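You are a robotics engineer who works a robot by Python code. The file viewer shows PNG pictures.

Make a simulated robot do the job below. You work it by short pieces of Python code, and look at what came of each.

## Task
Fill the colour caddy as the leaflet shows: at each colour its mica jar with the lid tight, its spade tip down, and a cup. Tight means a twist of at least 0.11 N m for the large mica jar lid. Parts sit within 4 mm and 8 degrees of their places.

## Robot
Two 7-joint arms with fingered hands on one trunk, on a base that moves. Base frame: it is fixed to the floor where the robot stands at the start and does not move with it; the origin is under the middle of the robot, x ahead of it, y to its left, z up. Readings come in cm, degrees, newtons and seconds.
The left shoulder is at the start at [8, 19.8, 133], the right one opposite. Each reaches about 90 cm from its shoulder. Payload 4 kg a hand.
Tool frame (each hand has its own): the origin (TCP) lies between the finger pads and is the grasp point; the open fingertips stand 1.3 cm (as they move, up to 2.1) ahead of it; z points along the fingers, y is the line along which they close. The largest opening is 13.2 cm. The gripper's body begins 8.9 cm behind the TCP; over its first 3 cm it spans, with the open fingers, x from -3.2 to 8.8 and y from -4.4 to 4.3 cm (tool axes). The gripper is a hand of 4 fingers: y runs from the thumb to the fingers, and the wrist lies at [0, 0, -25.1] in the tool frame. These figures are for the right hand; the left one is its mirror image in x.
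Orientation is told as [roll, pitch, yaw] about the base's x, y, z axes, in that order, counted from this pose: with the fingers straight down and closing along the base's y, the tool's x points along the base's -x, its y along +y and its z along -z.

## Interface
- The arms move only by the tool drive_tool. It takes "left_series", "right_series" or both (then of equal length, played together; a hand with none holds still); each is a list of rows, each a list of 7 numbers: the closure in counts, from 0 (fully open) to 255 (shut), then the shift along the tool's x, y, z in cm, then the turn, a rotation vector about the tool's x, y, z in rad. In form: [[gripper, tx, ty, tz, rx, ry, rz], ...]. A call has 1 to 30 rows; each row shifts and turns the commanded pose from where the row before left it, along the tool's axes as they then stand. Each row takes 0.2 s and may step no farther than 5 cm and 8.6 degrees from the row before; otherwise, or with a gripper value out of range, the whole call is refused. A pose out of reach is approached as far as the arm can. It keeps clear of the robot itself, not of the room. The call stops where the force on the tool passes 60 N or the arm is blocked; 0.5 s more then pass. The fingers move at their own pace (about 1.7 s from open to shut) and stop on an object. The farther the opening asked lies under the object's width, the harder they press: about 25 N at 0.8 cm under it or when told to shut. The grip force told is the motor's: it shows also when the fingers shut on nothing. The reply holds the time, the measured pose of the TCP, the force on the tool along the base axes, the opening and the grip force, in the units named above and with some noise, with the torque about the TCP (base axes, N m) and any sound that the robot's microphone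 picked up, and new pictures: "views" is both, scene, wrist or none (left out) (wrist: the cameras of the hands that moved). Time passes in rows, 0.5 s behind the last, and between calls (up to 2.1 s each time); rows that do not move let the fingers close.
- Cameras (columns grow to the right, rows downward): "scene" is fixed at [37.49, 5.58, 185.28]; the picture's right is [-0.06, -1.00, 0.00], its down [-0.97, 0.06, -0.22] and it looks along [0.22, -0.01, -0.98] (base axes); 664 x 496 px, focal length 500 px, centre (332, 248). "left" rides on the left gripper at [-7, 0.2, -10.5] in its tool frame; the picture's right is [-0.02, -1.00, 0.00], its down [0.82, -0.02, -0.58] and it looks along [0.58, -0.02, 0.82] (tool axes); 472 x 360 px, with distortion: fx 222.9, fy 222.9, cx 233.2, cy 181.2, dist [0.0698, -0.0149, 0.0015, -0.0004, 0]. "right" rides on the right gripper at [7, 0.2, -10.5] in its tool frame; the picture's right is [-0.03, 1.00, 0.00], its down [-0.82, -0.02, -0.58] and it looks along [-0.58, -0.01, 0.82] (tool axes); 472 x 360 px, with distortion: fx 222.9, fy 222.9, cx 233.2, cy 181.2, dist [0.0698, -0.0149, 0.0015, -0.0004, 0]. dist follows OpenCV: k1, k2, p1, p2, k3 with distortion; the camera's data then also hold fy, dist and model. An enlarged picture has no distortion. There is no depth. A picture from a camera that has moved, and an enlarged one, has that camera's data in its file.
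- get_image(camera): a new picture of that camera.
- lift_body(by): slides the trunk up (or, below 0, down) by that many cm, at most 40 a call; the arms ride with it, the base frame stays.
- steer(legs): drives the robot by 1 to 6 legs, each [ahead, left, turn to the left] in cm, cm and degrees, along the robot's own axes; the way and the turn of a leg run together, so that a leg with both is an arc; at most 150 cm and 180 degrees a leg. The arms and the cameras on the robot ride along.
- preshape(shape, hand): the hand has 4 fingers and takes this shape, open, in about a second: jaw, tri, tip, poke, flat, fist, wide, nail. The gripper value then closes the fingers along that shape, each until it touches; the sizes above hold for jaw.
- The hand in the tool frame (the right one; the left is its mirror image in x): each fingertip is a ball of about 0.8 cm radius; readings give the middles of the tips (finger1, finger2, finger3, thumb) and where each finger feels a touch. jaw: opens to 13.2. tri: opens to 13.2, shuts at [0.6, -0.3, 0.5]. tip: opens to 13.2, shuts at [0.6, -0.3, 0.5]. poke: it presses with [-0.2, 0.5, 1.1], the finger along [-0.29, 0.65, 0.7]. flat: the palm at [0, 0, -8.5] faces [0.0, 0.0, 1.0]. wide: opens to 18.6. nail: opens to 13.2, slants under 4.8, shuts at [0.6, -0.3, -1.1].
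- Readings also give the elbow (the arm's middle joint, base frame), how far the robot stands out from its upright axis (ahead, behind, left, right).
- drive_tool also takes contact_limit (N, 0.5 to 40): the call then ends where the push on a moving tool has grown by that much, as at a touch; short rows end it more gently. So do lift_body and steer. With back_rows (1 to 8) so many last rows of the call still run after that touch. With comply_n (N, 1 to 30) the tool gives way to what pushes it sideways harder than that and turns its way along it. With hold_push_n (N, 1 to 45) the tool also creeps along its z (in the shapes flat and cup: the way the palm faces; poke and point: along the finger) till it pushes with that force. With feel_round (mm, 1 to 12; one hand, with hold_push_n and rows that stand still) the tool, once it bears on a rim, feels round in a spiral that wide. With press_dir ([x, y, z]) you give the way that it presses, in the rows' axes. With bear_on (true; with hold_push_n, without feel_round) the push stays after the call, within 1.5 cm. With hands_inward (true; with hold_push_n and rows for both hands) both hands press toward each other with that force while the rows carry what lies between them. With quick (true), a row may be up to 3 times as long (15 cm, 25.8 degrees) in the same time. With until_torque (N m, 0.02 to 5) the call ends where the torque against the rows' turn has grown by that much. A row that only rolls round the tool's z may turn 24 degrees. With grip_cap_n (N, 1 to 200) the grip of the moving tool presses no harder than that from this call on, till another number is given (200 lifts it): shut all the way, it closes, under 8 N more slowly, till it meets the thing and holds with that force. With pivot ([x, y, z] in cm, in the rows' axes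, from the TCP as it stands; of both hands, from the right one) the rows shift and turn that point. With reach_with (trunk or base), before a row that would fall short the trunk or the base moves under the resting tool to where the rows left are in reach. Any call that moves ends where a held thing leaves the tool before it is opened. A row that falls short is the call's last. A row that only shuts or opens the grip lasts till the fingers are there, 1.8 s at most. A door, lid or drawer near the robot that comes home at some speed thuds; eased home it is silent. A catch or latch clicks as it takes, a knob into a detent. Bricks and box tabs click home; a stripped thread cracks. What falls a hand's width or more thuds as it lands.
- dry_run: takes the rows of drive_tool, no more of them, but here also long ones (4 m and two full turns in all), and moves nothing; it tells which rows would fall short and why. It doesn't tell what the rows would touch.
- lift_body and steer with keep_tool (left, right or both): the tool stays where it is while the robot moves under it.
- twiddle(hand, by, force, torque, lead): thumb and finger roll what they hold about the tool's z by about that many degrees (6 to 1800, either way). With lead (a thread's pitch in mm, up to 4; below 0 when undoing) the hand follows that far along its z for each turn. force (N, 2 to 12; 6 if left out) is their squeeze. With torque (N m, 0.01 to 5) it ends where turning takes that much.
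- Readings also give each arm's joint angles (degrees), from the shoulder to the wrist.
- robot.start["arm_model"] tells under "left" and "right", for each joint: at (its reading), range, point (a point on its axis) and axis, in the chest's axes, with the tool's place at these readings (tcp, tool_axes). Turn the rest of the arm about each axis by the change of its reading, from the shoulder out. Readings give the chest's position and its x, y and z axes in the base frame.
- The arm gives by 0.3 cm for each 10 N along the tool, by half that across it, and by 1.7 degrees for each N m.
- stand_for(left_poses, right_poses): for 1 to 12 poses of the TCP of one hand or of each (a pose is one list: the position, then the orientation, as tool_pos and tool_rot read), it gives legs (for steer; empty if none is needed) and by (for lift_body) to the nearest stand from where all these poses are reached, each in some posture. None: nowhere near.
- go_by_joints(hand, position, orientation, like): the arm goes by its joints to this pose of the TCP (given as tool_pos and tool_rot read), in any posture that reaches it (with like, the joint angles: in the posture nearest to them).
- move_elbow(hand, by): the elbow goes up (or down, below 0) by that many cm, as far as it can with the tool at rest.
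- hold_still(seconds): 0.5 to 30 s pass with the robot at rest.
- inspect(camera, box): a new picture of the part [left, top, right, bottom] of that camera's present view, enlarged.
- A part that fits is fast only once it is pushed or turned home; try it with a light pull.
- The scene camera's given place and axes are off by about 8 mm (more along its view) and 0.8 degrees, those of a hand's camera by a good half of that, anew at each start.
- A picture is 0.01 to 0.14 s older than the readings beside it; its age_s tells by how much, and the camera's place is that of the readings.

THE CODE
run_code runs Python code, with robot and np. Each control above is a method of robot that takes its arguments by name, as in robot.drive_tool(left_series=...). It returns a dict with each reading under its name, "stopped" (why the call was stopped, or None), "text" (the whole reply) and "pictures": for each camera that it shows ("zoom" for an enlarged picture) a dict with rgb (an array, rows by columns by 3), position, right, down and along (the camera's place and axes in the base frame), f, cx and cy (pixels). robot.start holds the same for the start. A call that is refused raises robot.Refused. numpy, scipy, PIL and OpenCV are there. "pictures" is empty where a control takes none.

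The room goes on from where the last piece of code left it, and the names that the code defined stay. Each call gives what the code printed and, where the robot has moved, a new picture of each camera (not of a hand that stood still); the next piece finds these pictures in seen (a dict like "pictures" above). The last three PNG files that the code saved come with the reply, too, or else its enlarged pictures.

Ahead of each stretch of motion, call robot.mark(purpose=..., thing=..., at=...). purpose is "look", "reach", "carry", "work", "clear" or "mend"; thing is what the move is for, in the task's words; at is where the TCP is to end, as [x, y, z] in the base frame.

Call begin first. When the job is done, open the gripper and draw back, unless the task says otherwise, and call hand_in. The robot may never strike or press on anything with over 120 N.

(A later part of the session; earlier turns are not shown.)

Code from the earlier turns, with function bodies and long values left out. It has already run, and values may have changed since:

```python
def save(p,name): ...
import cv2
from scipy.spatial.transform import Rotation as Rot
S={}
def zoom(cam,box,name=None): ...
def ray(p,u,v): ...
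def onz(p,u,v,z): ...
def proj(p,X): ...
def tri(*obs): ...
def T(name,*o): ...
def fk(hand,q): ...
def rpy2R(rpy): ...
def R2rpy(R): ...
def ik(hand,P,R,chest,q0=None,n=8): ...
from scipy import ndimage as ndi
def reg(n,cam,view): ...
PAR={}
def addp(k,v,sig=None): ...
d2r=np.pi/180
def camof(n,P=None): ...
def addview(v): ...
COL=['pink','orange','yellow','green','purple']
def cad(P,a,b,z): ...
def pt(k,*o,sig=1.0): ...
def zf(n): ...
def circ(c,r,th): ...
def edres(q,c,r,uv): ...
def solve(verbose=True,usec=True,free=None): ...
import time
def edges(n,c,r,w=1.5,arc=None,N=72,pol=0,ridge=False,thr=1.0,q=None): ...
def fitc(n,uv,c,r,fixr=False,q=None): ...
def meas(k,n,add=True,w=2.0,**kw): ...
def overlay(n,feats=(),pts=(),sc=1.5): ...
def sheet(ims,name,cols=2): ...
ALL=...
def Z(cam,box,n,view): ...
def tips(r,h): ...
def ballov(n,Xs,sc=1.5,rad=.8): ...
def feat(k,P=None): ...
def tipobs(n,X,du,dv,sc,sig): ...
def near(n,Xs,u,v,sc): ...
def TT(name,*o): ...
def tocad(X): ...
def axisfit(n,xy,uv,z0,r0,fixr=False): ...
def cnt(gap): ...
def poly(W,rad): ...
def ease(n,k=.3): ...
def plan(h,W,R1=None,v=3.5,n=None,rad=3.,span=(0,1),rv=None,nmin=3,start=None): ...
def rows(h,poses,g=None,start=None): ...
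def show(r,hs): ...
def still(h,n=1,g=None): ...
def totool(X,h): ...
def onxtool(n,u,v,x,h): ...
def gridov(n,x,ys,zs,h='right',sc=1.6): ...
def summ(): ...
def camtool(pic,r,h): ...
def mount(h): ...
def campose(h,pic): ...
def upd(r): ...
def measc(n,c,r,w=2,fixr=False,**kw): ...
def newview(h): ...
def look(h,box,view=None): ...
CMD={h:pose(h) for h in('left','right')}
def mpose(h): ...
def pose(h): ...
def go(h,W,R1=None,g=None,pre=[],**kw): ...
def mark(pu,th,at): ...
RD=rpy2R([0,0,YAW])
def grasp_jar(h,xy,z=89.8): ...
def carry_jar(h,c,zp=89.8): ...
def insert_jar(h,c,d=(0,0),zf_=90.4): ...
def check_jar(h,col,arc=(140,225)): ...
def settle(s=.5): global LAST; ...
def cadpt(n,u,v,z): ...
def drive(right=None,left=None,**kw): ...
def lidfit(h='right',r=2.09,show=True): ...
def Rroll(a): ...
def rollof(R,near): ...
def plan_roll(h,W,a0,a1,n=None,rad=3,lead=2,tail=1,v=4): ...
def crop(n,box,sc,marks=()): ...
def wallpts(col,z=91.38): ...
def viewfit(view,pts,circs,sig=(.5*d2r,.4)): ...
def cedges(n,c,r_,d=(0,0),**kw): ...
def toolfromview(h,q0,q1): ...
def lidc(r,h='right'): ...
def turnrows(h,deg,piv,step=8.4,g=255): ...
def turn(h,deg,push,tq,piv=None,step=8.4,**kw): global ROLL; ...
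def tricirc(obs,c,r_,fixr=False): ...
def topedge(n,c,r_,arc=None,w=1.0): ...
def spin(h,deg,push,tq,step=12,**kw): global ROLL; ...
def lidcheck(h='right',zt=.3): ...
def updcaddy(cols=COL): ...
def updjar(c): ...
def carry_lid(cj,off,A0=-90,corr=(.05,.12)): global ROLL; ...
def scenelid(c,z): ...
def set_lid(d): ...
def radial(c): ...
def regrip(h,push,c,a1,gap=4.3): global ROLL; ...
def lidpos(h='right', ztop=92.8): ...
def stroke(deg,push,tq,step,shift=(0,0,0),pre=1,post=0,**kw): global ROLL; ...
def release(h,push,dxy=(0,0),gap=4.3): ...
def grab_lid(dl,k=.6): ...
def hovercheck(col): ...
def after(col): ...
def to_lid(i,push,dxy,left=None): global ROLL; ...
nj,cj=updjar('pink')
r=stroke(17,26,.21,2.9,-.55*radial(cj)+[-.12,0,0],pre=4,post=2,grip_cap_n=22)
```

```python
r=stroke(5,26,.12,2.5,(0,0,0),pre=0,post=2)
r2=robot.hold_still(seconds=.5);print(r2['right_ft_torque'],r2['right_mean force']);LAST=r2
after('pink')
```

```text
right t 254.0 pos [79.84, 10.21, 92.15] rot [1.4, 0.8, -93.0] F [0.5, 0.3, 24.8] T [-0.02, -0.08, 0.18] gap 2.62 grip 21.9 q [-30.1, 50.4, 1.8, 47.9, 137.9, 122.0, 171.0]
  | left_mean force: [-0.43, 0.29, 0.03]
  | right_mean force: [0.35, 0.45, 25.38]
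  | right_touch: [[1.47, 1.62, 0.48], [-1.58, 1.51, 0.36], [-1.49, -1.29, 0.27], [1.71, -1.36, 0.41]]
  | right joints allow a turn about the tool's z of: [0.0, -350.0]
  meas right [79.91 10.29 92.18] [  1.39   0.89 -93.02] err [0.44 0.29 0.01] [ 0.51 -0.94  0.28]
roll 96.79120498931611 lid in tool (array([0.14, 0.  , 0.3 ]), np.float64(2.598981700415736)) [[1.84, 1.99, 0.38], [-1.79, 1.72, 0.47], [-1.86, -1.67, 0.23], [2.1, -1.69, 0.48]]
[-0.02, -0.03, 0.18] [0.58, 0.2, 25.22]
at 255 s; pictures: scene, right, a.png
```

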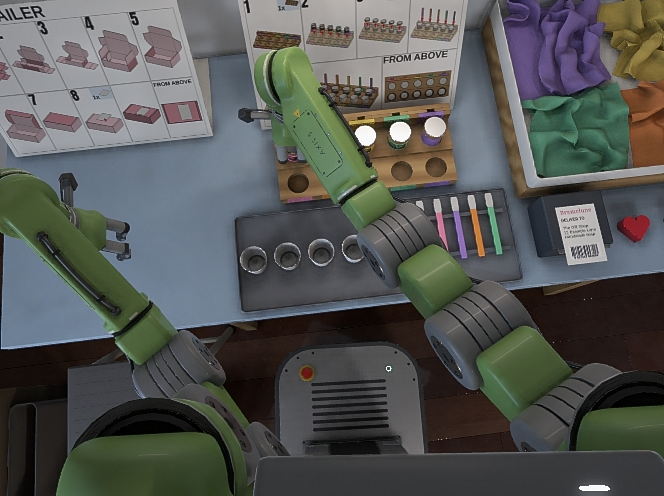

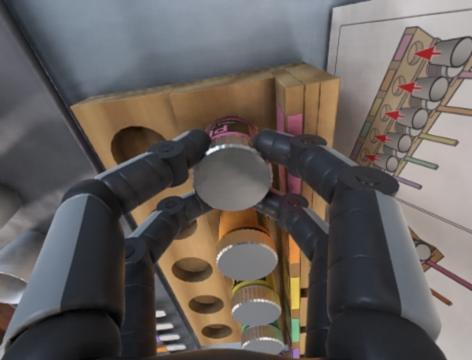

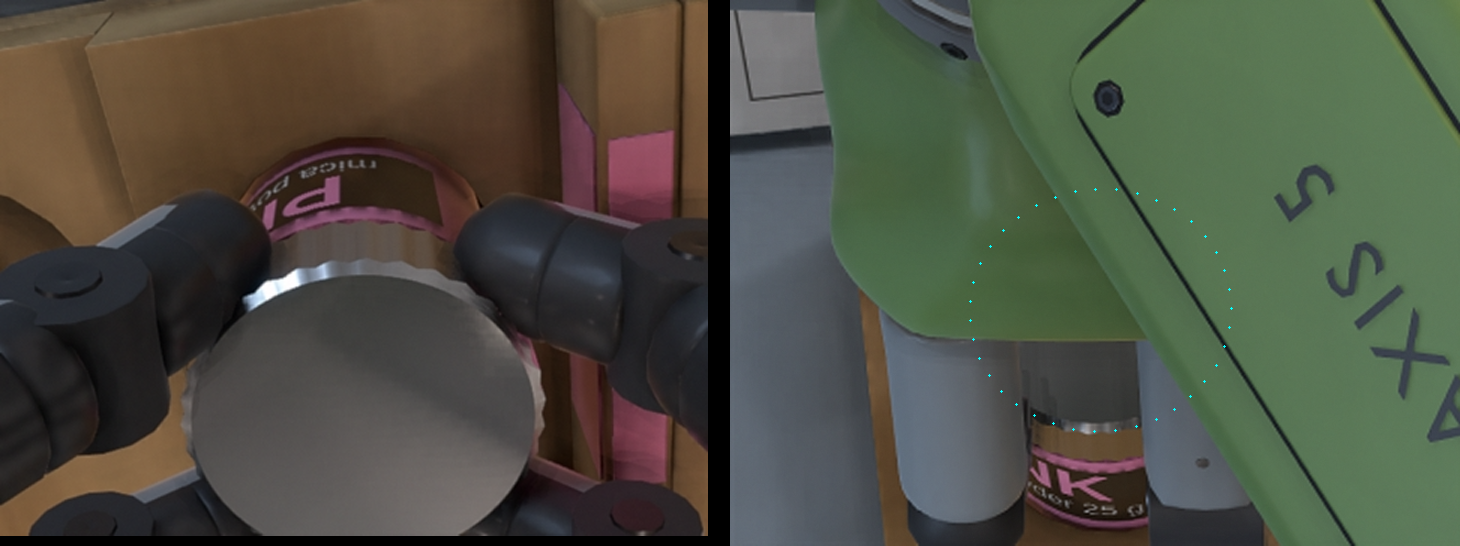

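```python
sheet([overlay('sz9',sc=1.5),overlay('rb',sc=2)],'a.png')
SP={}
def colmask(n,col):
    im=np.asarray(S[n]['rgb']).astype(np.uint8);hsv=cv2.cvtColor(im,cv2.COLOR_RGB2HSV).astype(int);H,Sa,V=hsv[...,0],hsv[...,1],hsv[...,2]
    h0={'yellow':24,'pink':167,'purple':133,'orange':13,'green':74}[col];dh=np.abs((H-h0+90)%180-90)
    return (dh<(5 if col in('yellow','orange') else 12))&(Sa>(120 if col in('yellow','orange') else 65))&(V>80)
def spade_scene(n,col,z=86.75,near=None):
    m=colmask(n,col);lab,k=ndi.label(m);sz=ndi.sum(m,lab,range(1,k+1));m=lab==(1+np.argmax(sz))
    v,u=np.nonzero(m);q=camof(n);d=np.outer((u+.5-q['cx'])/q['f'],q['right'])+np.outer((v+.5-q['cy'])/q['f'],q['down'])+q['along']
    X=(q['position']+d*((z-q['position'][2])/d[:,2])[:,None])[:,:2];c=X.mean(0);w,V=np.linalg.eigh(np.cov(X.T));a=V[:,1]*np.sign(V[0,1])
    s=(X-c)@a;L=np.sqrt(12*w[1]);W=np.sqrt(12*w[0])
    print(col,'mid',c,'yaw %.2f'%np.degrees(np.arctan2(a[1],a[0])),'L %.2f W %.2f'%(L,W),'end',c-a*L/2,'joint',c+a*L/2);return c,a,L,W
for col in ['yellow','pink','purple','orange','green']: SP[col]=spade_scene('sz9',col)
for col in ['yellow','pink','purple','orange']: spade_scene('rb',col)
for col in ['yellow','pink','purple','orange','green']: spade_scene('rz0',col)
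```

```text
yellow mid [ 60.61 -15.19] yaw 3.84 L 9.97 W 1.20 end [ 55.64 -15.53] joint [ 65.58 -14.86]
pink mid [ 60.83 -18.78] yaw 3.76 L 9.99 W 1.26 end [ 55.84 -19.11] joint [ 65.81 -18.45]
purple mid [ 61.06 -22.36] yaw 3.79 L 10.00 W 1.28 end [ 56.07 -22.69] joint [ 66.05 -22.03]
orange mid [ 61.31 -25.95] yaw 3.78 L 9.97 W 1.27 end [ 56.33 -26.28] joint [ 66.28 -25.62]
green mid [ 61.53 -29.53] yaw 3.79 L 9.99 W 1.29 end [ 56.55 -29.86] joint [ 66.51 -29.2 ]
yellow mid [ 60.07 -15.23] yaw 3.87 L 9.85 W 1.19 end [ 55.16 -15.57] joint [ 64.98 -14.9 ]
pink mid [ 60.27 -18.78] yaw 3.69 L 9.88 W 1.30 end [ 55.34 -19.1 ] joint [ 65.2  -18.47]
purple mid [ 60.49 -22.33] yaw 3.69 L 9.90 W 1.33 end [ 55.55 -22.65] joint [ 65.43 -22.01]
orange mid [ 60.76 -25.89] yaw 3.69 L 9.86 W 1.37 end [ 55.84 -26.21] joint [ 65.68 -25.58]
yellow mid [ 60.04 -15.22] yaw 3.83 L 10.20 W 1.17 end [ 54.96 -15.56] joint [ 65.13 -14.88]
pink mid [ 60.25 -18.78] yaw 3.60 L 10.24 W 1.31 end [ 55.14 -19.1 ] joint [ 65.35 -18.46]
purple mid [ 60.45 -22.32] yaw 3.55 L 10.23 W 1.34 end [ 55.34 -22.64] joint [ 65.55 -22.  ]
orange mid [ 60.72 -25.88] yaw 3.52 L 10.14 W 1.37 end [ 55.66 -26.19] joint [ 65.78 -25.57]
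green mid [ 60.92 -29.44] yaw 3.45 L 10.16 W 1.42 end [ 55.85 -29.74] joint [ 65.99 -29.13]
at 255 s; pictures: a.png
```

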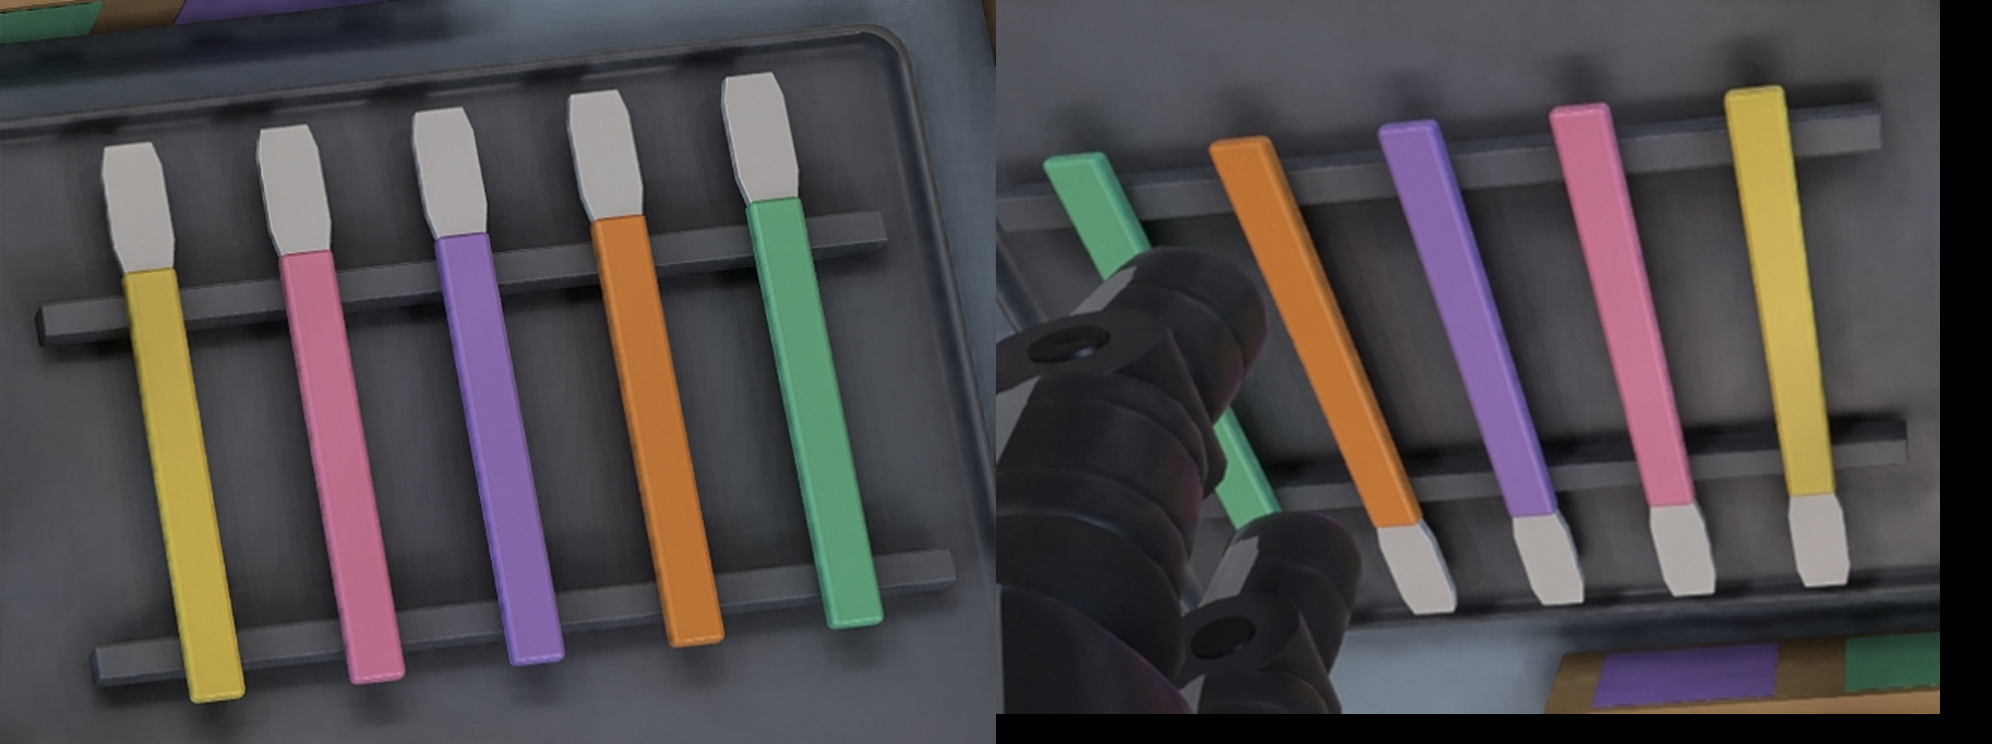

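```python
for nm,o in [('rear bar top corner a',[('sz9',97/1.5,650/1.5),('rb',(1881-996)/2,113/2)]),('rear bar top corner b',[('sz9',101/1.5,684/1.5),('rb',(1881-996)/2,113/2)]),('rear bar c',[('sz9',97/1.5,650/1.5),('rb',(1881-996)/2,147/2)]),('yellow end',[('sz9',217/1.5,696/1.5),('rb',(1755-996)/2,94/2)]),('yellow joint',[('sz9',149/1.5,271/1.5),('rb',(1811-996)/2,494/2)]),('yellow tip',[('sz9',128/1.5,144/1.5),('rb',(1825-996)/2,585/2)])]:
    X,e=tri(*[(camof(n),u,v) for n,u,v in o]);print(nm,X,e)
G=np.array([1.8,0,.5]);GS=2.6
RP=rpy2R([0,-45,3.8])
def Rsp(a,yaw=None): return rpy2R([0,-45,3.8 if yaw is None else yaw])@Rot.from_rotvec([0,0,a*d2r]).as_matrix()
def pinch(col,z=86.5):
    c,a,L,W=SP[col];return np.r_[c+a*(-5.03+GS),z]
def slot(col): return cad(PAR,4.445,(2-COL.index(col))*PAR['cad_dim'][0],91.38)
def dry(poses): 
    d=robot.dry_run(right_series=rows('right',poses,0));return d['text']
def seq(col):
    g=pinch(col);s=slot(col);o=[(g+[0,0,3]-RP@G,RP),(g-RP@G,RP),(g+[0,0,3]-RP@G,RP)]
    for f in (.25,.5,.75,1):
        R=Rsp(-180*f);o.append((g+[0,0,3]+(np.r_[s[:2],103]-g-[0,0,3])*[f**1.5,f,f**.7]-R@G,R))
    o.append((np.r_[s[:2],96.4]-R@G,R));return o
p,R=pose('right')
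for col in ['purple','green','yellow','orange','pink']:
    print(col,dry([(p+[0,0,5],R),(np.array([65,-10,98]),rpy2R([0,-20,-45]))]+seq(col)).split('\n')[0:3])
```

```text
rear bar top corner a [ 56.99 -13.08  85.06] [0.31, 0.31]
rear bar top corner b [ 56.2  -12.96  86.68] [0.02, 0.02]
rear bar c [ 57.01 -12.98  86.39] [0.0, 0.0]
yellow end [ 55.76 -15.48  86.72] [0.01, 0.01]
yellow joint [ 65.65 -14.9   86.68] [0.0, 0.0]
yellow tip [ 68.69 -14.7   86.63] [0.0, 0.0]
purple ['right hand would fall short: row 3, 4, 5, 6 (row 3: joint 5 at its end (1 is at the shoulder); short by 1.8 cm and 6.0 degrees; another posture of the arm reaches the last pose; with reach_with the robot looks for a place from which the rows are in reach)', 'right fingertips at the last pose, as now bent (base frame): [[86.5, -19.9, 94.7], [83.9, -19.8, 92.2], [83.6, -16.3, 92.2], [86.4, -16.2, 94.9]]']
green ["right hand would fall short: row 3, 4, 5, 6, 7 (row 3: the arm would meet the robot's body; short by 6.5 cm and 16.0 degrees; another posture of the arm reaches the last pose; with reach_with the robot looks for a place from which the rows are in reach)", 'right fingertips at the last pose, as now bent (base frame): [[86.0, -12.7, 94.7], [83.4, -12.7, 92.2], [83.1, -9.2, 92.3], [85.9, -9.0, 94.9]]']
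yellow ['every row is in reach', 'right fingertips at the last pose, as now bent (base frame): [[85.5, -5.5, 94.7], [82.9, -5.5, 92.2], [82.6, -2.0, 92.3], [85.4, -1.8, 94.9]]']
orange ["right hand would fall short: row 3, 4, 5, 6 (row 3: the arm would meet the robot's body; short by 4.3 cm and 13.0 degrees; another posture of the arm reaches the last pose; with reach_with the robot looks for a place from which the rows are in reach)", 'right fingertips at the last pose, as now bent (base frame): [[85.0, 1.7, 94.8], [82.4, 1.7, 92.2], [82.1, 5.2, 92.3], [84.9, 5.4, 94.9]]']
pink ['right hand would fall short: row 3, 4, 5 (row 3: joint 5 at its end (1 is at the shoulder); short by 0.4 cm and 1.0 degrees; another posture of the arm reaches the last pose; with reach_with the robot looks for a place from which the rows are in reach)', 'right fingertips at the last pose, as now bent (base frame): [[84.5, 8.8, 94.8], [81.9, 8.9, 92.2], [81.6, 12.4, 92.3], [84.4, 12.5, 94.9]]']
at 255 s; pictures: scene
```

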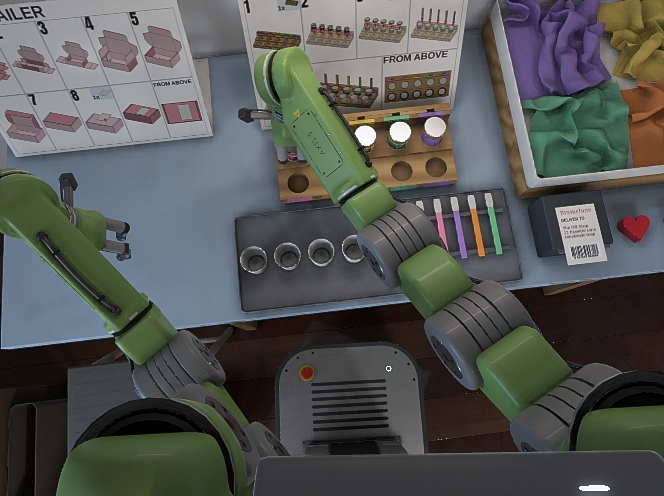

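```python
def shifted(poses,d): return [(p-np.array(d),R) for p,R in poses]
p,R=pose('right')
def test(d,cols=('green','yellow','pink','purple','orange')):
    out=''
    for col in cols:
        t=dry([(p+[0,0,5],R)]+shifted([(np.array([65,-10,98]),rpy2R([0,-20,-45]))]+seq(col),d))
        out+='ok ' if t.startswith('every') else 'X(%s) '%t[t.find('row'):t.find(';')].replace('joint','j')[:60]
        if not t.startswith('every'): return out
    t=dry([(p+[0,0,5],R)]+shifted([(np.array([65,0,98]),RD),(np.r_[PAR['cup_0'],89.5],RD),(np.r_[PAR['cup_0'],96],RD),(np.r_[feat('hf_pink')[0][:2],96],RD),(np.r_[feat('hf_pink')[0][:2],90.2],RD),(np.r_[PAR['cup_4'],95.5],RD),(np.r_[PAR['cup_4'],89.5],RD)],d))
    return out+('cups ok' if t.startswith('every') else 'cups X '+t[:150])
t0=time.time()
for d in [(0,0,-6),(-5,0,-5),(-7,0,0),(-7,0,-5),(-7,0,-10),(-10,0,0),(-10,0,-5),(-10,0,-10),(-5,-5,-5)]: print(d,test(d),round(time.time()-t0))
```

```text
(0, 0, -6) X(row 3, 4, 5, 6 (row 3: the arm would meet the robot's body)  1
(-5, 0, -5) X(row 3, 4, 5, 6 (row 3: j 5 at its end (1 is at the shoulder))  2
(-7, 0, 0) X(row 3, 4, 5, 6 (row 3: j 5 at its end (1 is at the shoulder))  3
(-7, 0, -5) X(row 3, 4, 5, 6 (row 3: j 5 at its end (1 is at the shoulder))  3
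(-7, 0, -10) X(row 3, 4 (row 3: j 5 at its end (1 is at the shoulder))  4
(-10, 0, 0) X(row 3, 4, 5, 6 (row 3: j 5 at its end (1 is at the shoulder))  5
(-10, 0, -5) X(row 3, 4, 5, 6 (row 3: j 5 at its end (1 is at the shoulder))  6
(-10, 0, -10) X(row 3, 4 (row 3: j 5 at its end (1 is at the shoulder))  7
(-5, -5, -5) X(row 3, 4, 5 (row 3: j 4, 5 at its end (1 is at the shoulder))  7
at 255 s; pictures: scene
```

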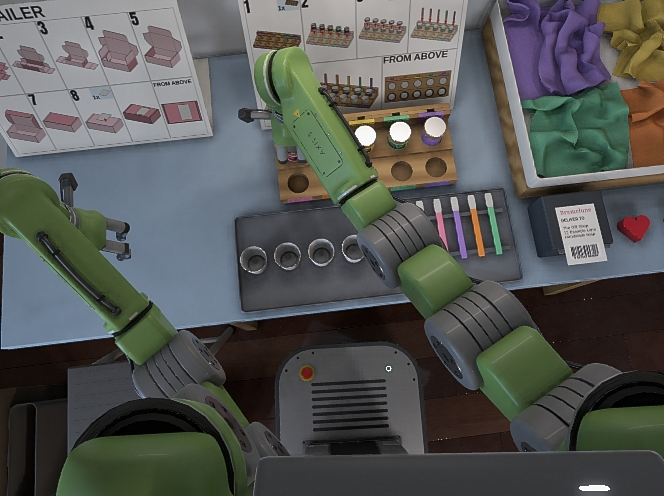

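```python
def seq(col,al=45,zh=103):
    g=pinch(col);s=slot(col);Rp=rpy2R([0,-al,3.8]);Rq=rpy2R([0,-(90-al),3.95])@Rot.from_rotvec([0,0,-np.pi]).as_matrix()
    o=[(g+[0,0,3]-Rp@G,Rp),(g-Rp@G,Rp),(g+[0,0,3]-Rp@G,Rp)]
    for f in (.25,.5,.75,1):
        R=rpy2R([0,-(al+(90-2*al)*f),3.8])@Rot.from_rotvec([0,0,-np.pi*f]).as_matrix();o.append((g+[0,0,3]+(np.r_[s[:2],zh]-g-[0,0,3])*[f**1.5,f,f**.7]-R@G,R))
    o.append((np.r_[s[:2],96.4]-R@G,R));return o
p,R=pose('right')
def test(d,al,cols=('green','purple','pink','yellow','orange')):
    out=''
    for col in cols:
        t=dry([(p+[0,0,5],R)]+shifted([(np.array([65,-10,98]),rpy2R([0,-20,-45]))]+seq(col,al),d))
        if not t.startswith('every'): return out+col+' X '+t[t.find('row'):t.find('degrees')].replace('joint','j').replace(' (1 is at the shoulder)','')
    t=dry([(p+[0,0,5],R)]+shifted([(np.array([65,0,98]),RD),(np.r_[PAR['cup_0'],89.5],RD),(np.r_[PAR['cup_0'],96],RD),(np.r_[feat('hf_pink')[0][:2],96],RD),(np.r_[feat('hf_pink')[0][:2],90.2],RD),(np.r_[PAR['cup_4'],95.5],RD),(np.r_[PAR['cup_4'],89.5],RD)],d))
    return 'ALL OK, '+('cups ok' if t.startswith('every') else 'cups X '+t[:90])
t0=time.time()
for al in (45,35):
  for d in [(0,-8,-5),(-4,-8,0),(-4,-8,-6),(-4,-12,0),(-4,-12,-6),(-7,-5,-8),(-7,-8,-5),(-7,-8,-10),(-10,0,-14),(-8,0,-8),(-5,0,-6)]: print(al,d,test(d,al),round(time.time()-t0))
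```

```text
45 (0, -8, -5) green X row 3, 4, 5, 6 (row 3: the arm would meet the robot's body; short by 1.3 cm and 3.0  1
45 (-4, -8, 0) green X row 3, 4, 5, 6 (row 3: j 5 at its end; short by 1.4 cm and 4.0  2
45 (-4, -8, -6) green X row 3, 4 (row 3: j 5 at its end; short by 0.9 cm and 2.0  2
45 (-4, -12, 0) ALL OK, cups X right hand would fall short: row 5, 6 (row 5: the arm is stretched; short by 3.4 cm and 0. 4
45 (-4, -12, -6) ALL OK, cups X right hand would fall short: row 5, 6 (row 5: the arm is stretched; short by 0.7 cm and 0. 7
45 (-7, -5, -8) green X row 4 (row 4: j 4, 5 at its end; short by 1.1 cm and 2.0  8
45 (-7, -8, -5) green X row 4 (row 4: j 5 at its end; short by 1.6 cm and 0.0  8
45 (-7, -8, -10) ALL OK, cups X right hand would fall short: row 6 (row 6: the arm is stretched; short by 1.0 cm and 0.0 d 12
45 (-10, 0, -14) ALL OK, cups X right hand would fall short: row 7 (row 7: joint 3, 6 at its end (1 is at the shoulder); s 15
45 (-8, 0, -8) green X row 3, 4, 5, 6 (row 3: j 5 at its end; short by 1.6 cm and 4.0  16
45 (-5, 0, -6) green X row 3, 4, 5, 6 (row 3: j 5 at its end; short by 2.5 cm and 6.0  16
35 (0, -8, -5) green X row 3, 4 (row 3: the arm would meet the robot's body; short by 0.9 cm and 2.0  18
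35 (-4, -8, 0) ALL OK, cups X right hand would fall short: row 6 (row 6: the arm is stretched; short by 0.7 cm and 0.0 d 20
35 (-4, -8, -6) ALL OK, cups ok 22
35 (-4, -12, 0) ALL OK, cups X right hand would fall short: row 5, 6 (row 5: the arm is stretched; short by 3.4 cm and 0. 24
35 (-4, -12, -6) ALL OK, cups X right hand would fall short: row 5, 6 (row 5: the arm is stretched; short by 0.7 cm and 0. 26
35 (-7, -5, -8) ALL OK, cups ok 28
35 (-7, -8, -5) ALL OK, cups X right hand would fall short: row 5, 6 (row 5: the arm is stretched; short by 0.7 cm and 0. 31
35 (-7, -8, -10) ALL OK, cups X right hand would fall short: row 6 (row 6: the arm is stretched; short by 1.0 cm and 0.0 d 33
35 (-10, 0, -14) ALL OK, cups X right hand would fall short: row 7 (row 7: joint 3, 6 at its end (1 is at the shoulder); s 36
35 (-8, 0, -8) ALL OK, cups ok 38
35 (-5, 0, -6) ALL OK, cups ok 41
at 255 s; pictures: scene
```

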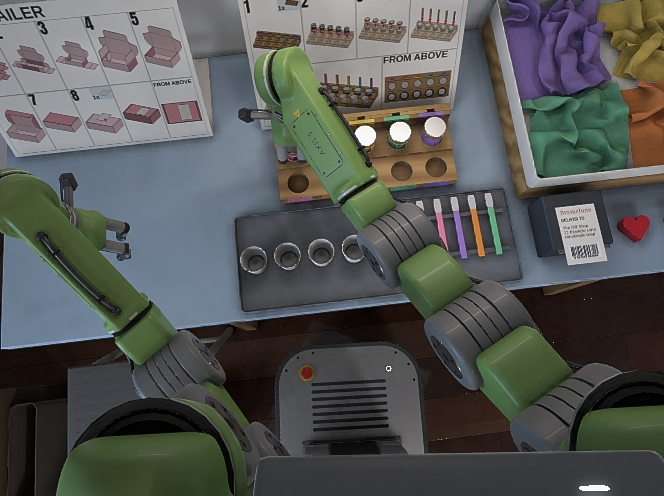

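```python
for al,d in [(30,(0,0,-6)),(30,(0,0,-11)),(25,(0,0,-8)),(35,(-7,0,-8)),(38,(-7,0,-8)),(38,(-7,-3,-8)),(40,(-7,-4,-8)),(35,(-6,-3,-7))]: print(al,d,test(d,al))
```

```text
30 (0, 0, -6) green X row 3 (row 3: the arm would meet the robot's body; short by 6.4 cm and 15.0 
30 (0, 0, -11) green X row 2, 3 (row 2: j 3, 6 at its end; short by 1.6 cm and 3.0 
25 (0, 0, -8) green X row 3 (row 3: the arm would meet the robot's body; short by 6.2 cm and 14.0 
35 (-7, 0, -8) ALL OK, cups ok
38 (-7, 0, -8) ALL OK, cups ok
38 (-7, -3, -8) ALL OK, cups ok
40 (-7, -4, -8) ALL OK, cups ok
35 (-6, -3, -7) ALL OK, cups ok
at 255 s; pictures: scene
```

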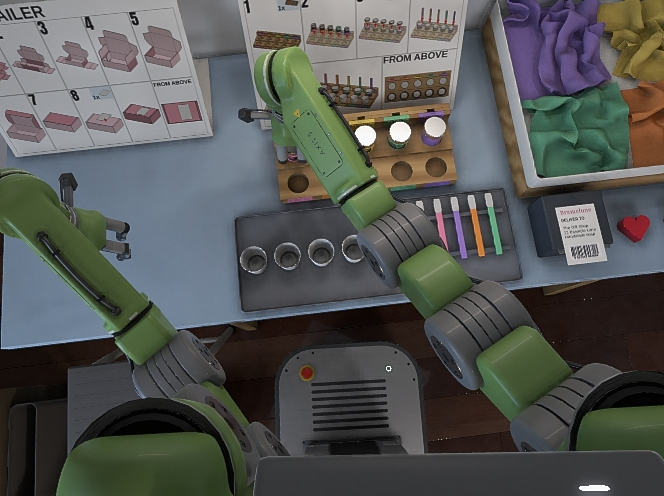

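```python
AL=37
RP=rpy2R([0,-AL,3.8])
rr,st=release('right',25.3,.55*radial(cj)[:2],gap=4.0)
mark('clear','pink mica jar',st[0]+[0,0,4])
r=drive(rr,gain=0);CMD['right']=(.5*(pose('right')[0]+mpose('right')[0]),mpose('right')[1])
p=pose('right')[0]
mark('reach','purple spade',pinch('purple')-RP@G)
P_=plan('right',[p+[0,0,5.5],[70,-17,105]],RP,n=17,rad=3,span=(.08,1))
r=drive(rows('right',P_,[cnt(4.0)]*4+[cnt(2.1)]*13),gain=.6)
r=robot.steer(legs=[[-7,-3,0]]);print(r['stopped'],r['robot x, y, heading'],r['right_tool_pos'])
r=robot.lift_body(by=-8);LAST=r;upd(r);show(r,['right','left']);print(r['robot x, y, heading'],r['chest position'])
for h in('left','right'): CMD[h]=mpose(h);print(mpose(h)[0],R2rpy(mpose(h)[1]))
updcaddy()
s=look('scene',[270,100,465,210]);sheet([overlay(s,ALL[:10],sc=1.5)],'a.png',1)
```

```text
right t 256.2 pos [79.94, 10.31, 92.49] rot [0.5, 0.4, -93.3] F [-2.2, -0.3, 2.5] T [0.04, -0.03, 0.03] gap 4.04 grip 0.0 q [-30.2, 51.1, 2.1, 47.0, 137.1, 123.5, 170.4]
  | right_touch: [[2.02, 3.0, 1.2], -, -, -]
  | right joints allow a turn about the tool's z of: [0.0, -350.0]
  meas right [79.97 10.41 92.49] [  0.55   0.42 -93.3 ] err [0.02 0.13 0.21] [ 0.08 -0.08  0.01]
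right t 260.1 pos [69.97, -17.22, 105.06] rot [0.0, -36.7, 3.6] F [-0.6, -0.7, -0.3] T [-0.02, -0.03, -0.02] gap 2.13 grip 0.0 q [-3.2, -24.5, 50.8, 112.0, 135.5, 126.8, 44.7]
  | right joints allow a turn about the tool's z of: [140.0, -230.0]
  meas right [ 70.   -17.17 105.12] [  0.19 -36.84   3.54] err [ 0.   -0.17  0.12] [ 0.14  0.17 -0.15]
None [13.15, -2.88, -0.4] [62.64, -20.42, 105.15]
right t 263.3 pos [63.09, -20.26, 97.09] rot [0.2, -36.7, 3.6] F [0.5, -0.9, 0.0] T [0.04, -0.02, 0.0] gap 2.13 grip 0.1 q [-3.4, -23.8, 49.3, 112.7, 135.4, 126.7, 45.0]
left t 263.3 pos [51.98, 40.88, 90.93] rot [0.1, 0.1, 3.6] F [-0.3, 0.2, 0.3] T [0.01, -0.03, 0.0] gap 3.73 grip 0.0 q [38.3, -21.0, 81.9, 56.8, 72.4, -162.2, 128.0]
[13.2, -2.85, -0.4] [13.42, -3.1, 125.95]
[52.11 40.98 91.  ] [0.2  0.13 3.56]
[ 63.   -20.38  97.05] [  0.15 -36.63   3.5 ]
caddy ['pink', 'orange', 'yellow', 'green', 'purple'] [81.03 -3.85] 3.9516047688303835 moved [-0. -0.]
at 263 s; pictures: scene, right, left, a.png
```

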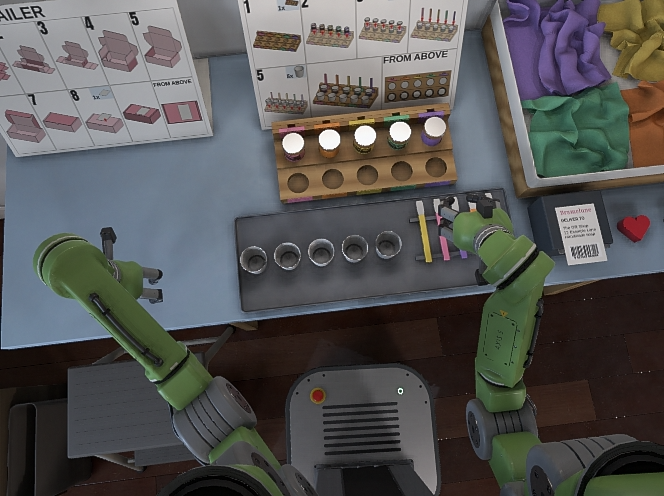

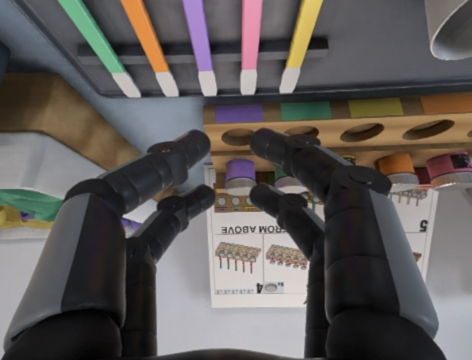

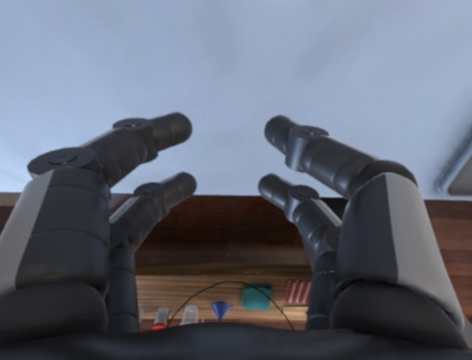

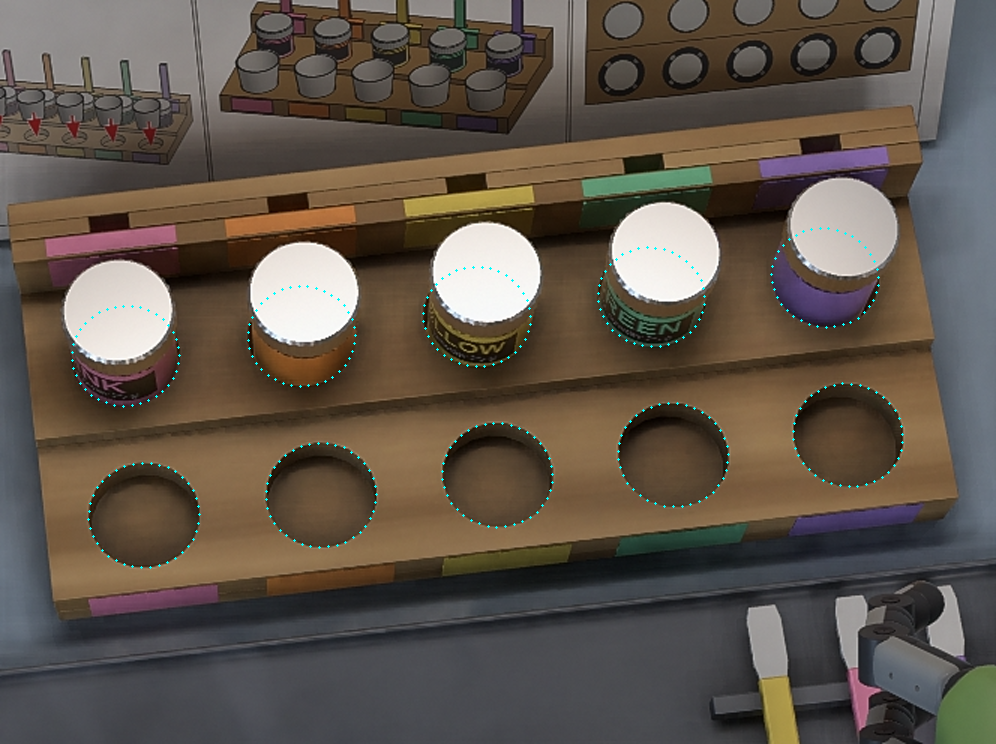

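```python
def spadepts(col,z=86.7):
    c,a,L,W=SP[col];b=np.array([-a[1],a[0]])
    return [np.r_[c+a*s+b*w,z] for s in(-4.97,0,5.0) for w in(-.6,.6)]+[np.r_[c+a*8.02+b*w,z-.1] for w in(-.55,.55)]
n=look('right',[50,0,340,110]);o1=overlay(n,pts=sum([spadepts(c) for c in COL],[]),sc=2)
g=pinch('purple',88.4);t=g-RP@G
r=go('right',[t+[0,0,3],t],RP,n=7,rad=2,gain=.5);print(t,r['right_fingertips'])
n=look('right',[170,60,295,200]);p,R=mpose('right')
sheet([o1,overlay(n,pts=spadepts('purple'),sc=2)],'a.png')
```

```text
right t 265.7 pos [59.69, -22.2, 89.82] rot [0.1, -37.2, 3.6] F [0.6, 0.5, -0.3] T [0.01, 0.03, -0.01] gap 2.13 grip 0.2 q [0.8, -30.3, 35.1, 121.0, 148.5, 107.6, 52.0]
  | right joints allow a turn about the tool's z of: [120.0, -230.0]
  meas right [ 59.72 -22.16  89.82] [  0.09 -37.16   3.55] err [-0.05  0.28 -0.06] [ 0.08 -0.16 -0.19]
[ 59.76 -22.44  89.88] [[1.76, 1.83, 0.5], [-1.79, 1.89, 0.53], [-1.78, -1.79, 0.53], [1.84, -1.83, 0.59]]
at 266 s; pictures: scene, right, a.png
```

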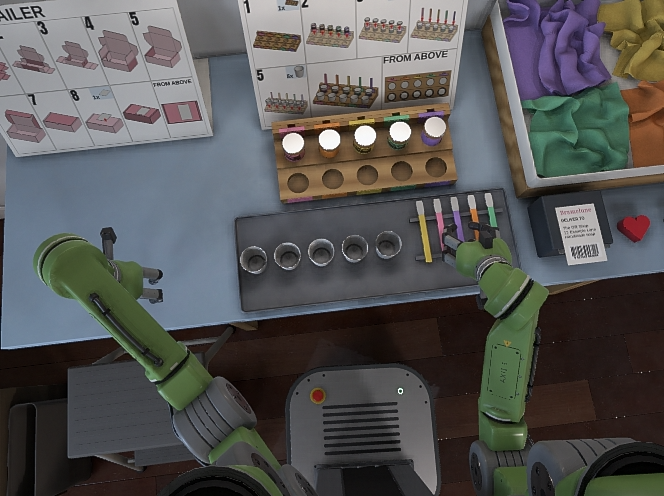

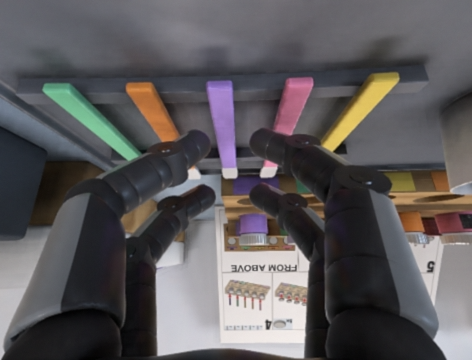

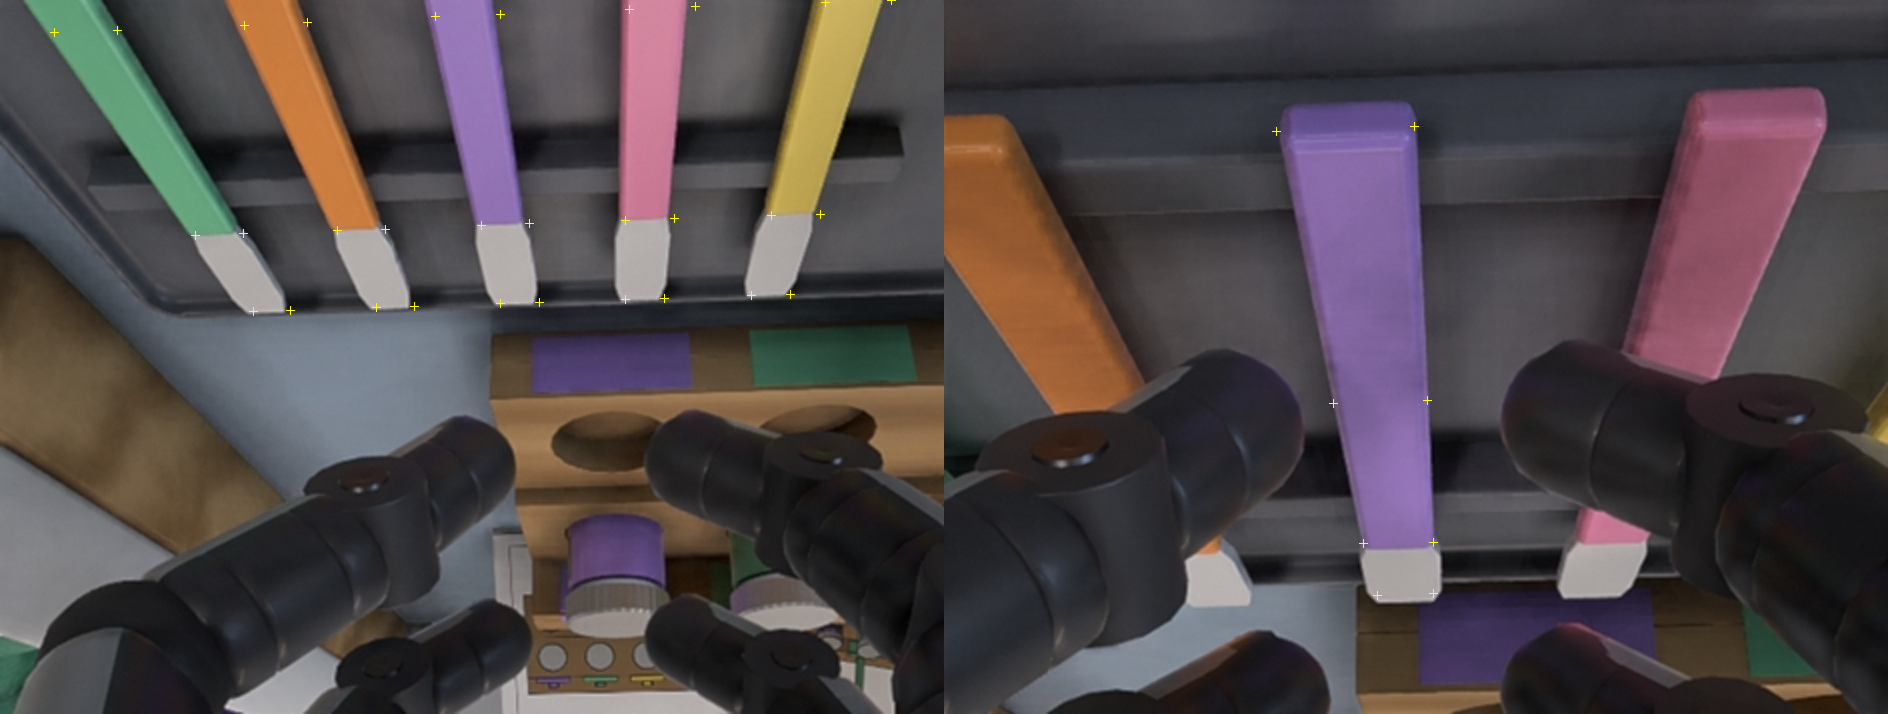

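```python
g=pinch('purple',86.53);t=g-RP@G+[0,-.04,0]
r=go('right',[t+[0,0,1],t],RP,n=4,rad=.6,gain=0,contact_limit=3)
p,R=mpose('right');print('pinch',p+R@G,g)
n=look('right',[170,60,295,200])
sheet([overlay(n,pts=spadepts('purple',86.78)+[p+R@[1.8,y,.5] for y in(-1.05,0,1.05)],sc=2)],'a.png',1)
```

```text
right t 266.9 pos [59.81, -22.33, 88.05] rot [0.1, -37.2, 3.6] F [-0.6, 0.1, 0.3] T [0.04, 0.03, 0.0] gap 2.14 grip 0.1 q [1.3, -30.3, 32.4, 120.4, 150.9, 103.2, 53.6]
  | right_touch: [[2.28, 3.54, -0.29], -, -, -]
  | right joints allow a turn about the tool's z of: [120.0, -230.0]
  meas right [ 59.82 -22.3   88.1 ] [  0.19 -37.15   3.49] err [0.05 0.19 0.09] [ 0.16 -0.14 -0.19]
pinch [ 58.69 -22.37  86.62] [ 58.63 -22.52  86.53]
at 267 s; pictures: scene, right, a.png
```

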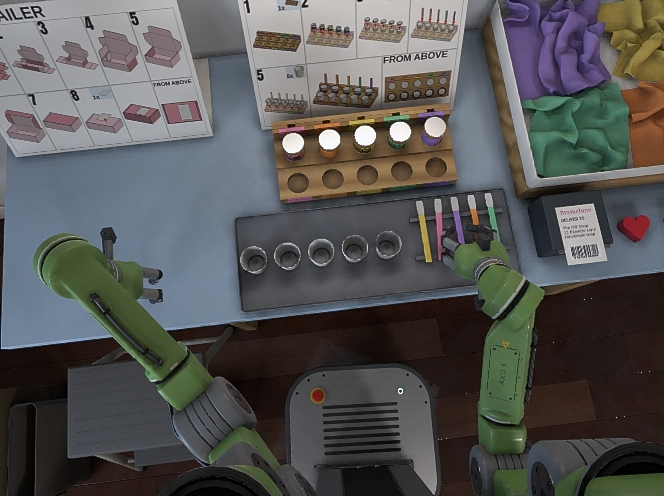

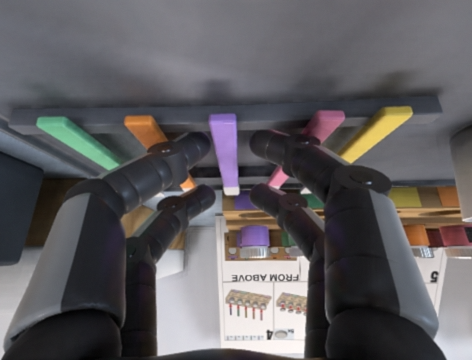

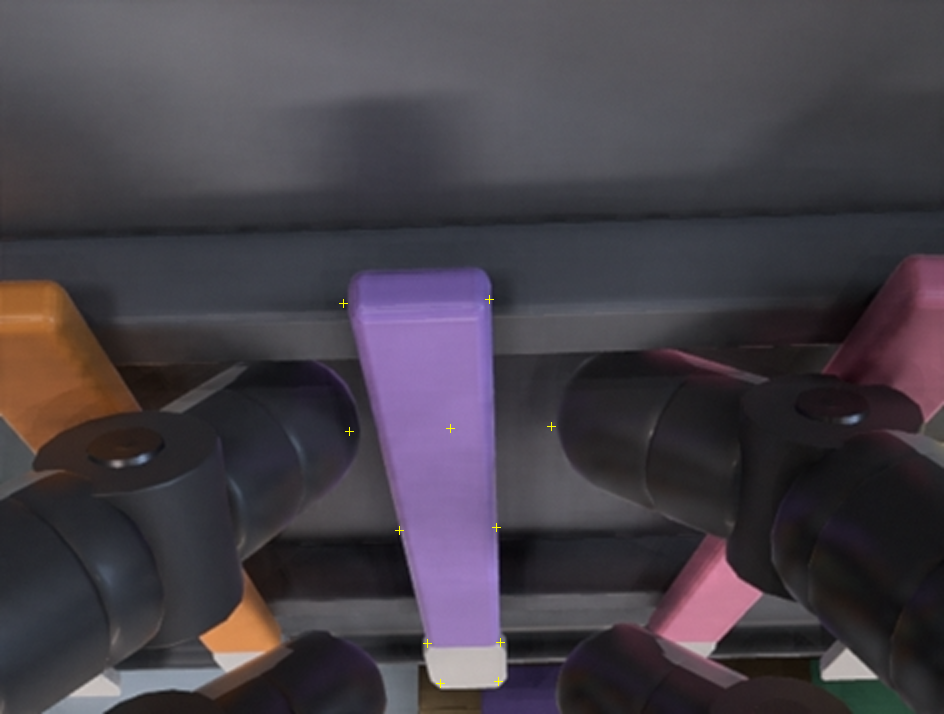

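```python
p,R=pose('right')
r=drive(rows('right',[(p+[0,-.2,-.04],RP)],cnt(1.8))+still('right',1,255),grip_cap_n=10,gain=0)
print(r['right_fingertips'])
n=look('right',[170,80,295,220]);p,R=mpose('right')
sheet([overlay(n,pts=spadepts('purple',86.78)+spadepts('pink',86.78),sc=2)],'a.png',1)
```

```text
right t 268.0 pos [59.75, -22.6, 87.81] rot [0.1, -37.2, 3.6] F [0.2, 0.1, 0.7] T [-0.02, -0.01, 0.02] gap 1.49 grip 9.5 q [1.8, -30.3, 32.2, 120.4, 151.3, 102.9, 53.2]
  | right_touch: [[1.81, 0.47, 0.33], -, -, [1.96, -0.72, 0.37]]
  | right joints allow a turn about the tool's z of: [120.0, -230.0]
  meas right [ 59.77 -22.61  87.93] [  0.05 -37.08   3.57] err [ 0.01  0.08 -0.04] [ 0.05 -0.07 -0.2 ]
[[1.84, 1.03, 0.29], [-1.83, 0.65, 0.12], [-1.74, -0.6, 0.08], [1.9, -1.28, 0.4]]
at 268 s; pictures: scene, right, a.png
```

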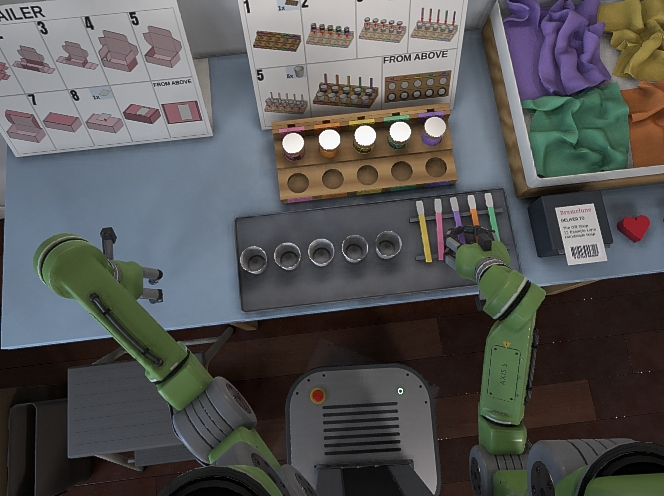

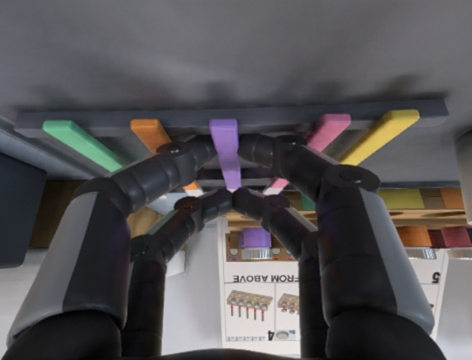

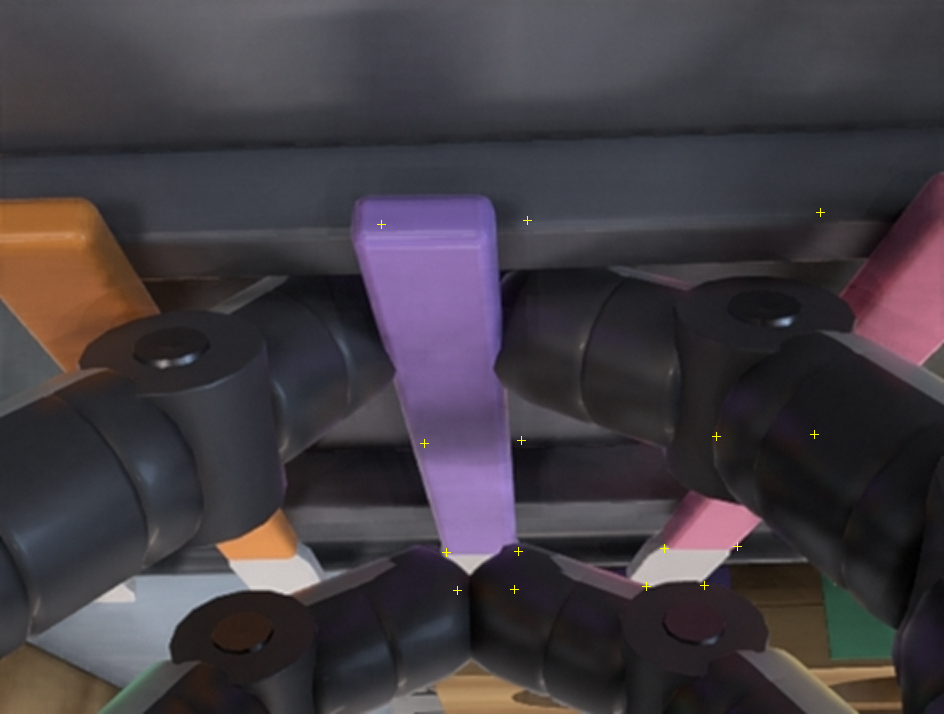

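```python
DT=RP.T@np.array([np.cos(3.8*d2r),np.sin(3.8*d2r),0])
CY=PAR['caddy'][2]/d2r
def Rf(f): return rpy2R([0,-(AL+(90-2*AL)*f),3.8+(CY-3.8)*f])@Rot.from_rotvec([0,0,-np.pi*f]).as_matrix()
RQ=Rf(1)
def smooth(t): t=np.clip(t,0,1);return t*t*(3-2*t)
def carry_path(col,Gp,corr=(0,0),zh=102.7):
    p,R=pose('right');g0=p+R@Gp;s=np.r_[slot(col)[:2]-np.array(corr),zh]
    w=np.ones(23);w[0]=w[-1]=.5;F=np.r_[0,0,0,np.cumsum(w)/w.sum(),1,1,1];N=len(F);out=[]
    for i,f in enumerate(F):
        z=g0[2]+(104-g0[2])*np.sin(np.pi/2*min(1,((i+1)/20.)**1.35))-(104-zh)*smooth((i-24.)/4)
        e=smooth((i-4.)/22.5)
        g=np.r_[g0[:2]+(s[:2]-g0[:2])*e,z];out.append((g-Rf(f)@Gp,Rf(f)))
    return out
def tiptrack(P_,Gp): return np.array([p+R@(Gp+10.45*DT) for p,R in P_])
Gp=np.array([1.87,-.12,.35])
P_=carry_path('purple',Gp,corr=(.1,.1));T_=tiptrack(P_,Gp)
print(np.c_[np.array([p+R@Gp for p,R in P_]),T_,[tocad(x)[0] for x in T_]])
print(robot.dry_run(right_series=rows('right',P_))['text'])
```

```text
[[ 58.49 -22.89  87.05  68.92 -22.2   87.05 -13.34]
 [ 58.49 -22.89  87.79  68.92 -22.2   87.79 -13.34]
 [ 58.49 -22.89  88.68  68.92 -22.2   88.68 -13.34]
 [ 58.49 -22.89  89.67  68.86 -21.6   89.72 -13.36]
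 [ 58.49 -22.89  90.74  68.65 -20.43  90.82 -13.49]
 [ 58.65 -22.86  91.87  68.47 -19.28  91.87 -13.59]
 [ 59.11 -22.78  93.05  68.48 -18.15  92.86 -13.5 ]
 [ 59.85 -22.65  94.24  68.65 -17.05  93.76 -13.25]
 [ 60.82 -22.48  95.45  68.99 -16.02  94.57 -12.85]
 [ 62.01 -22.27  96.64  69.46 -15.08  95.28 -12.31]
 [ 63.38 -22.03  97.81  70.07 -14.24  95.87 -11.65]
 [ 64.9  -21.76  98.93  70.79 -13.53  96.34 -10.88]
 [ 66.55 -21.48  99.98  71.63 -12.96  96.68 -10.  ]
 [ 68.3  -21.17 100.95  72.57 -12.54  96.9   -9.04]
 [ 70.11 -20.85 101.82  73.6  -12.27  96.98  -8.  ]
 [ 71.96 -20.53 102.57  74.7  -12.17  96.93  -6.89]
 [ 73.81 -20.2  103.17  75.87 -12.22  96.74  -5.73]
 [ 75.65 -19.88 103.62  77.09 -12.44  96.43  -4.53]
 [ 77.43 -19.57 103.9   78.34 -12.81  95.99  -3.3 ]
 [ 79.13 -19.27 104.    79.6  -13.32  95.42  -2.08]
 [ 80.72 -18.99 104.    80.86 -13.97  94.84  -0.87]
 [ 82.17 -18.74 104.    82.08 -14.73  94.35   0.3 ]
 [ 83.46 -18.51 104.    83.25 -15.6   93.97   1.41]
 [ 84.54 -18.32 104.    84.34 -16.56  93.7    2.43]
 [ 85.4  -18.17 104.    85.3  -17.58  93.57   3.32]
 [ 86.   -18.07 103.8   86.   -18.07  93.35   3.98]
 [ 86.31 -18.01 103.35  86.31 -18.01  92.9    4.3 ]
 [ 86.35 -18.   102.9   86.35 -18.    92.45   4.34]
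 [ 86.35 -18.   102.7   86.35 -18.    92.25   4.34]]
every row is in reach
right fingertips at the last pose, as now bent (base frame): [[86.4, -19.0, 102.6], [84.0, -18.7, 99.8], [83.9, -17.6, 99.8], [86.3, -16.7, 102.6]]
at 268 s; pictures: scene
```

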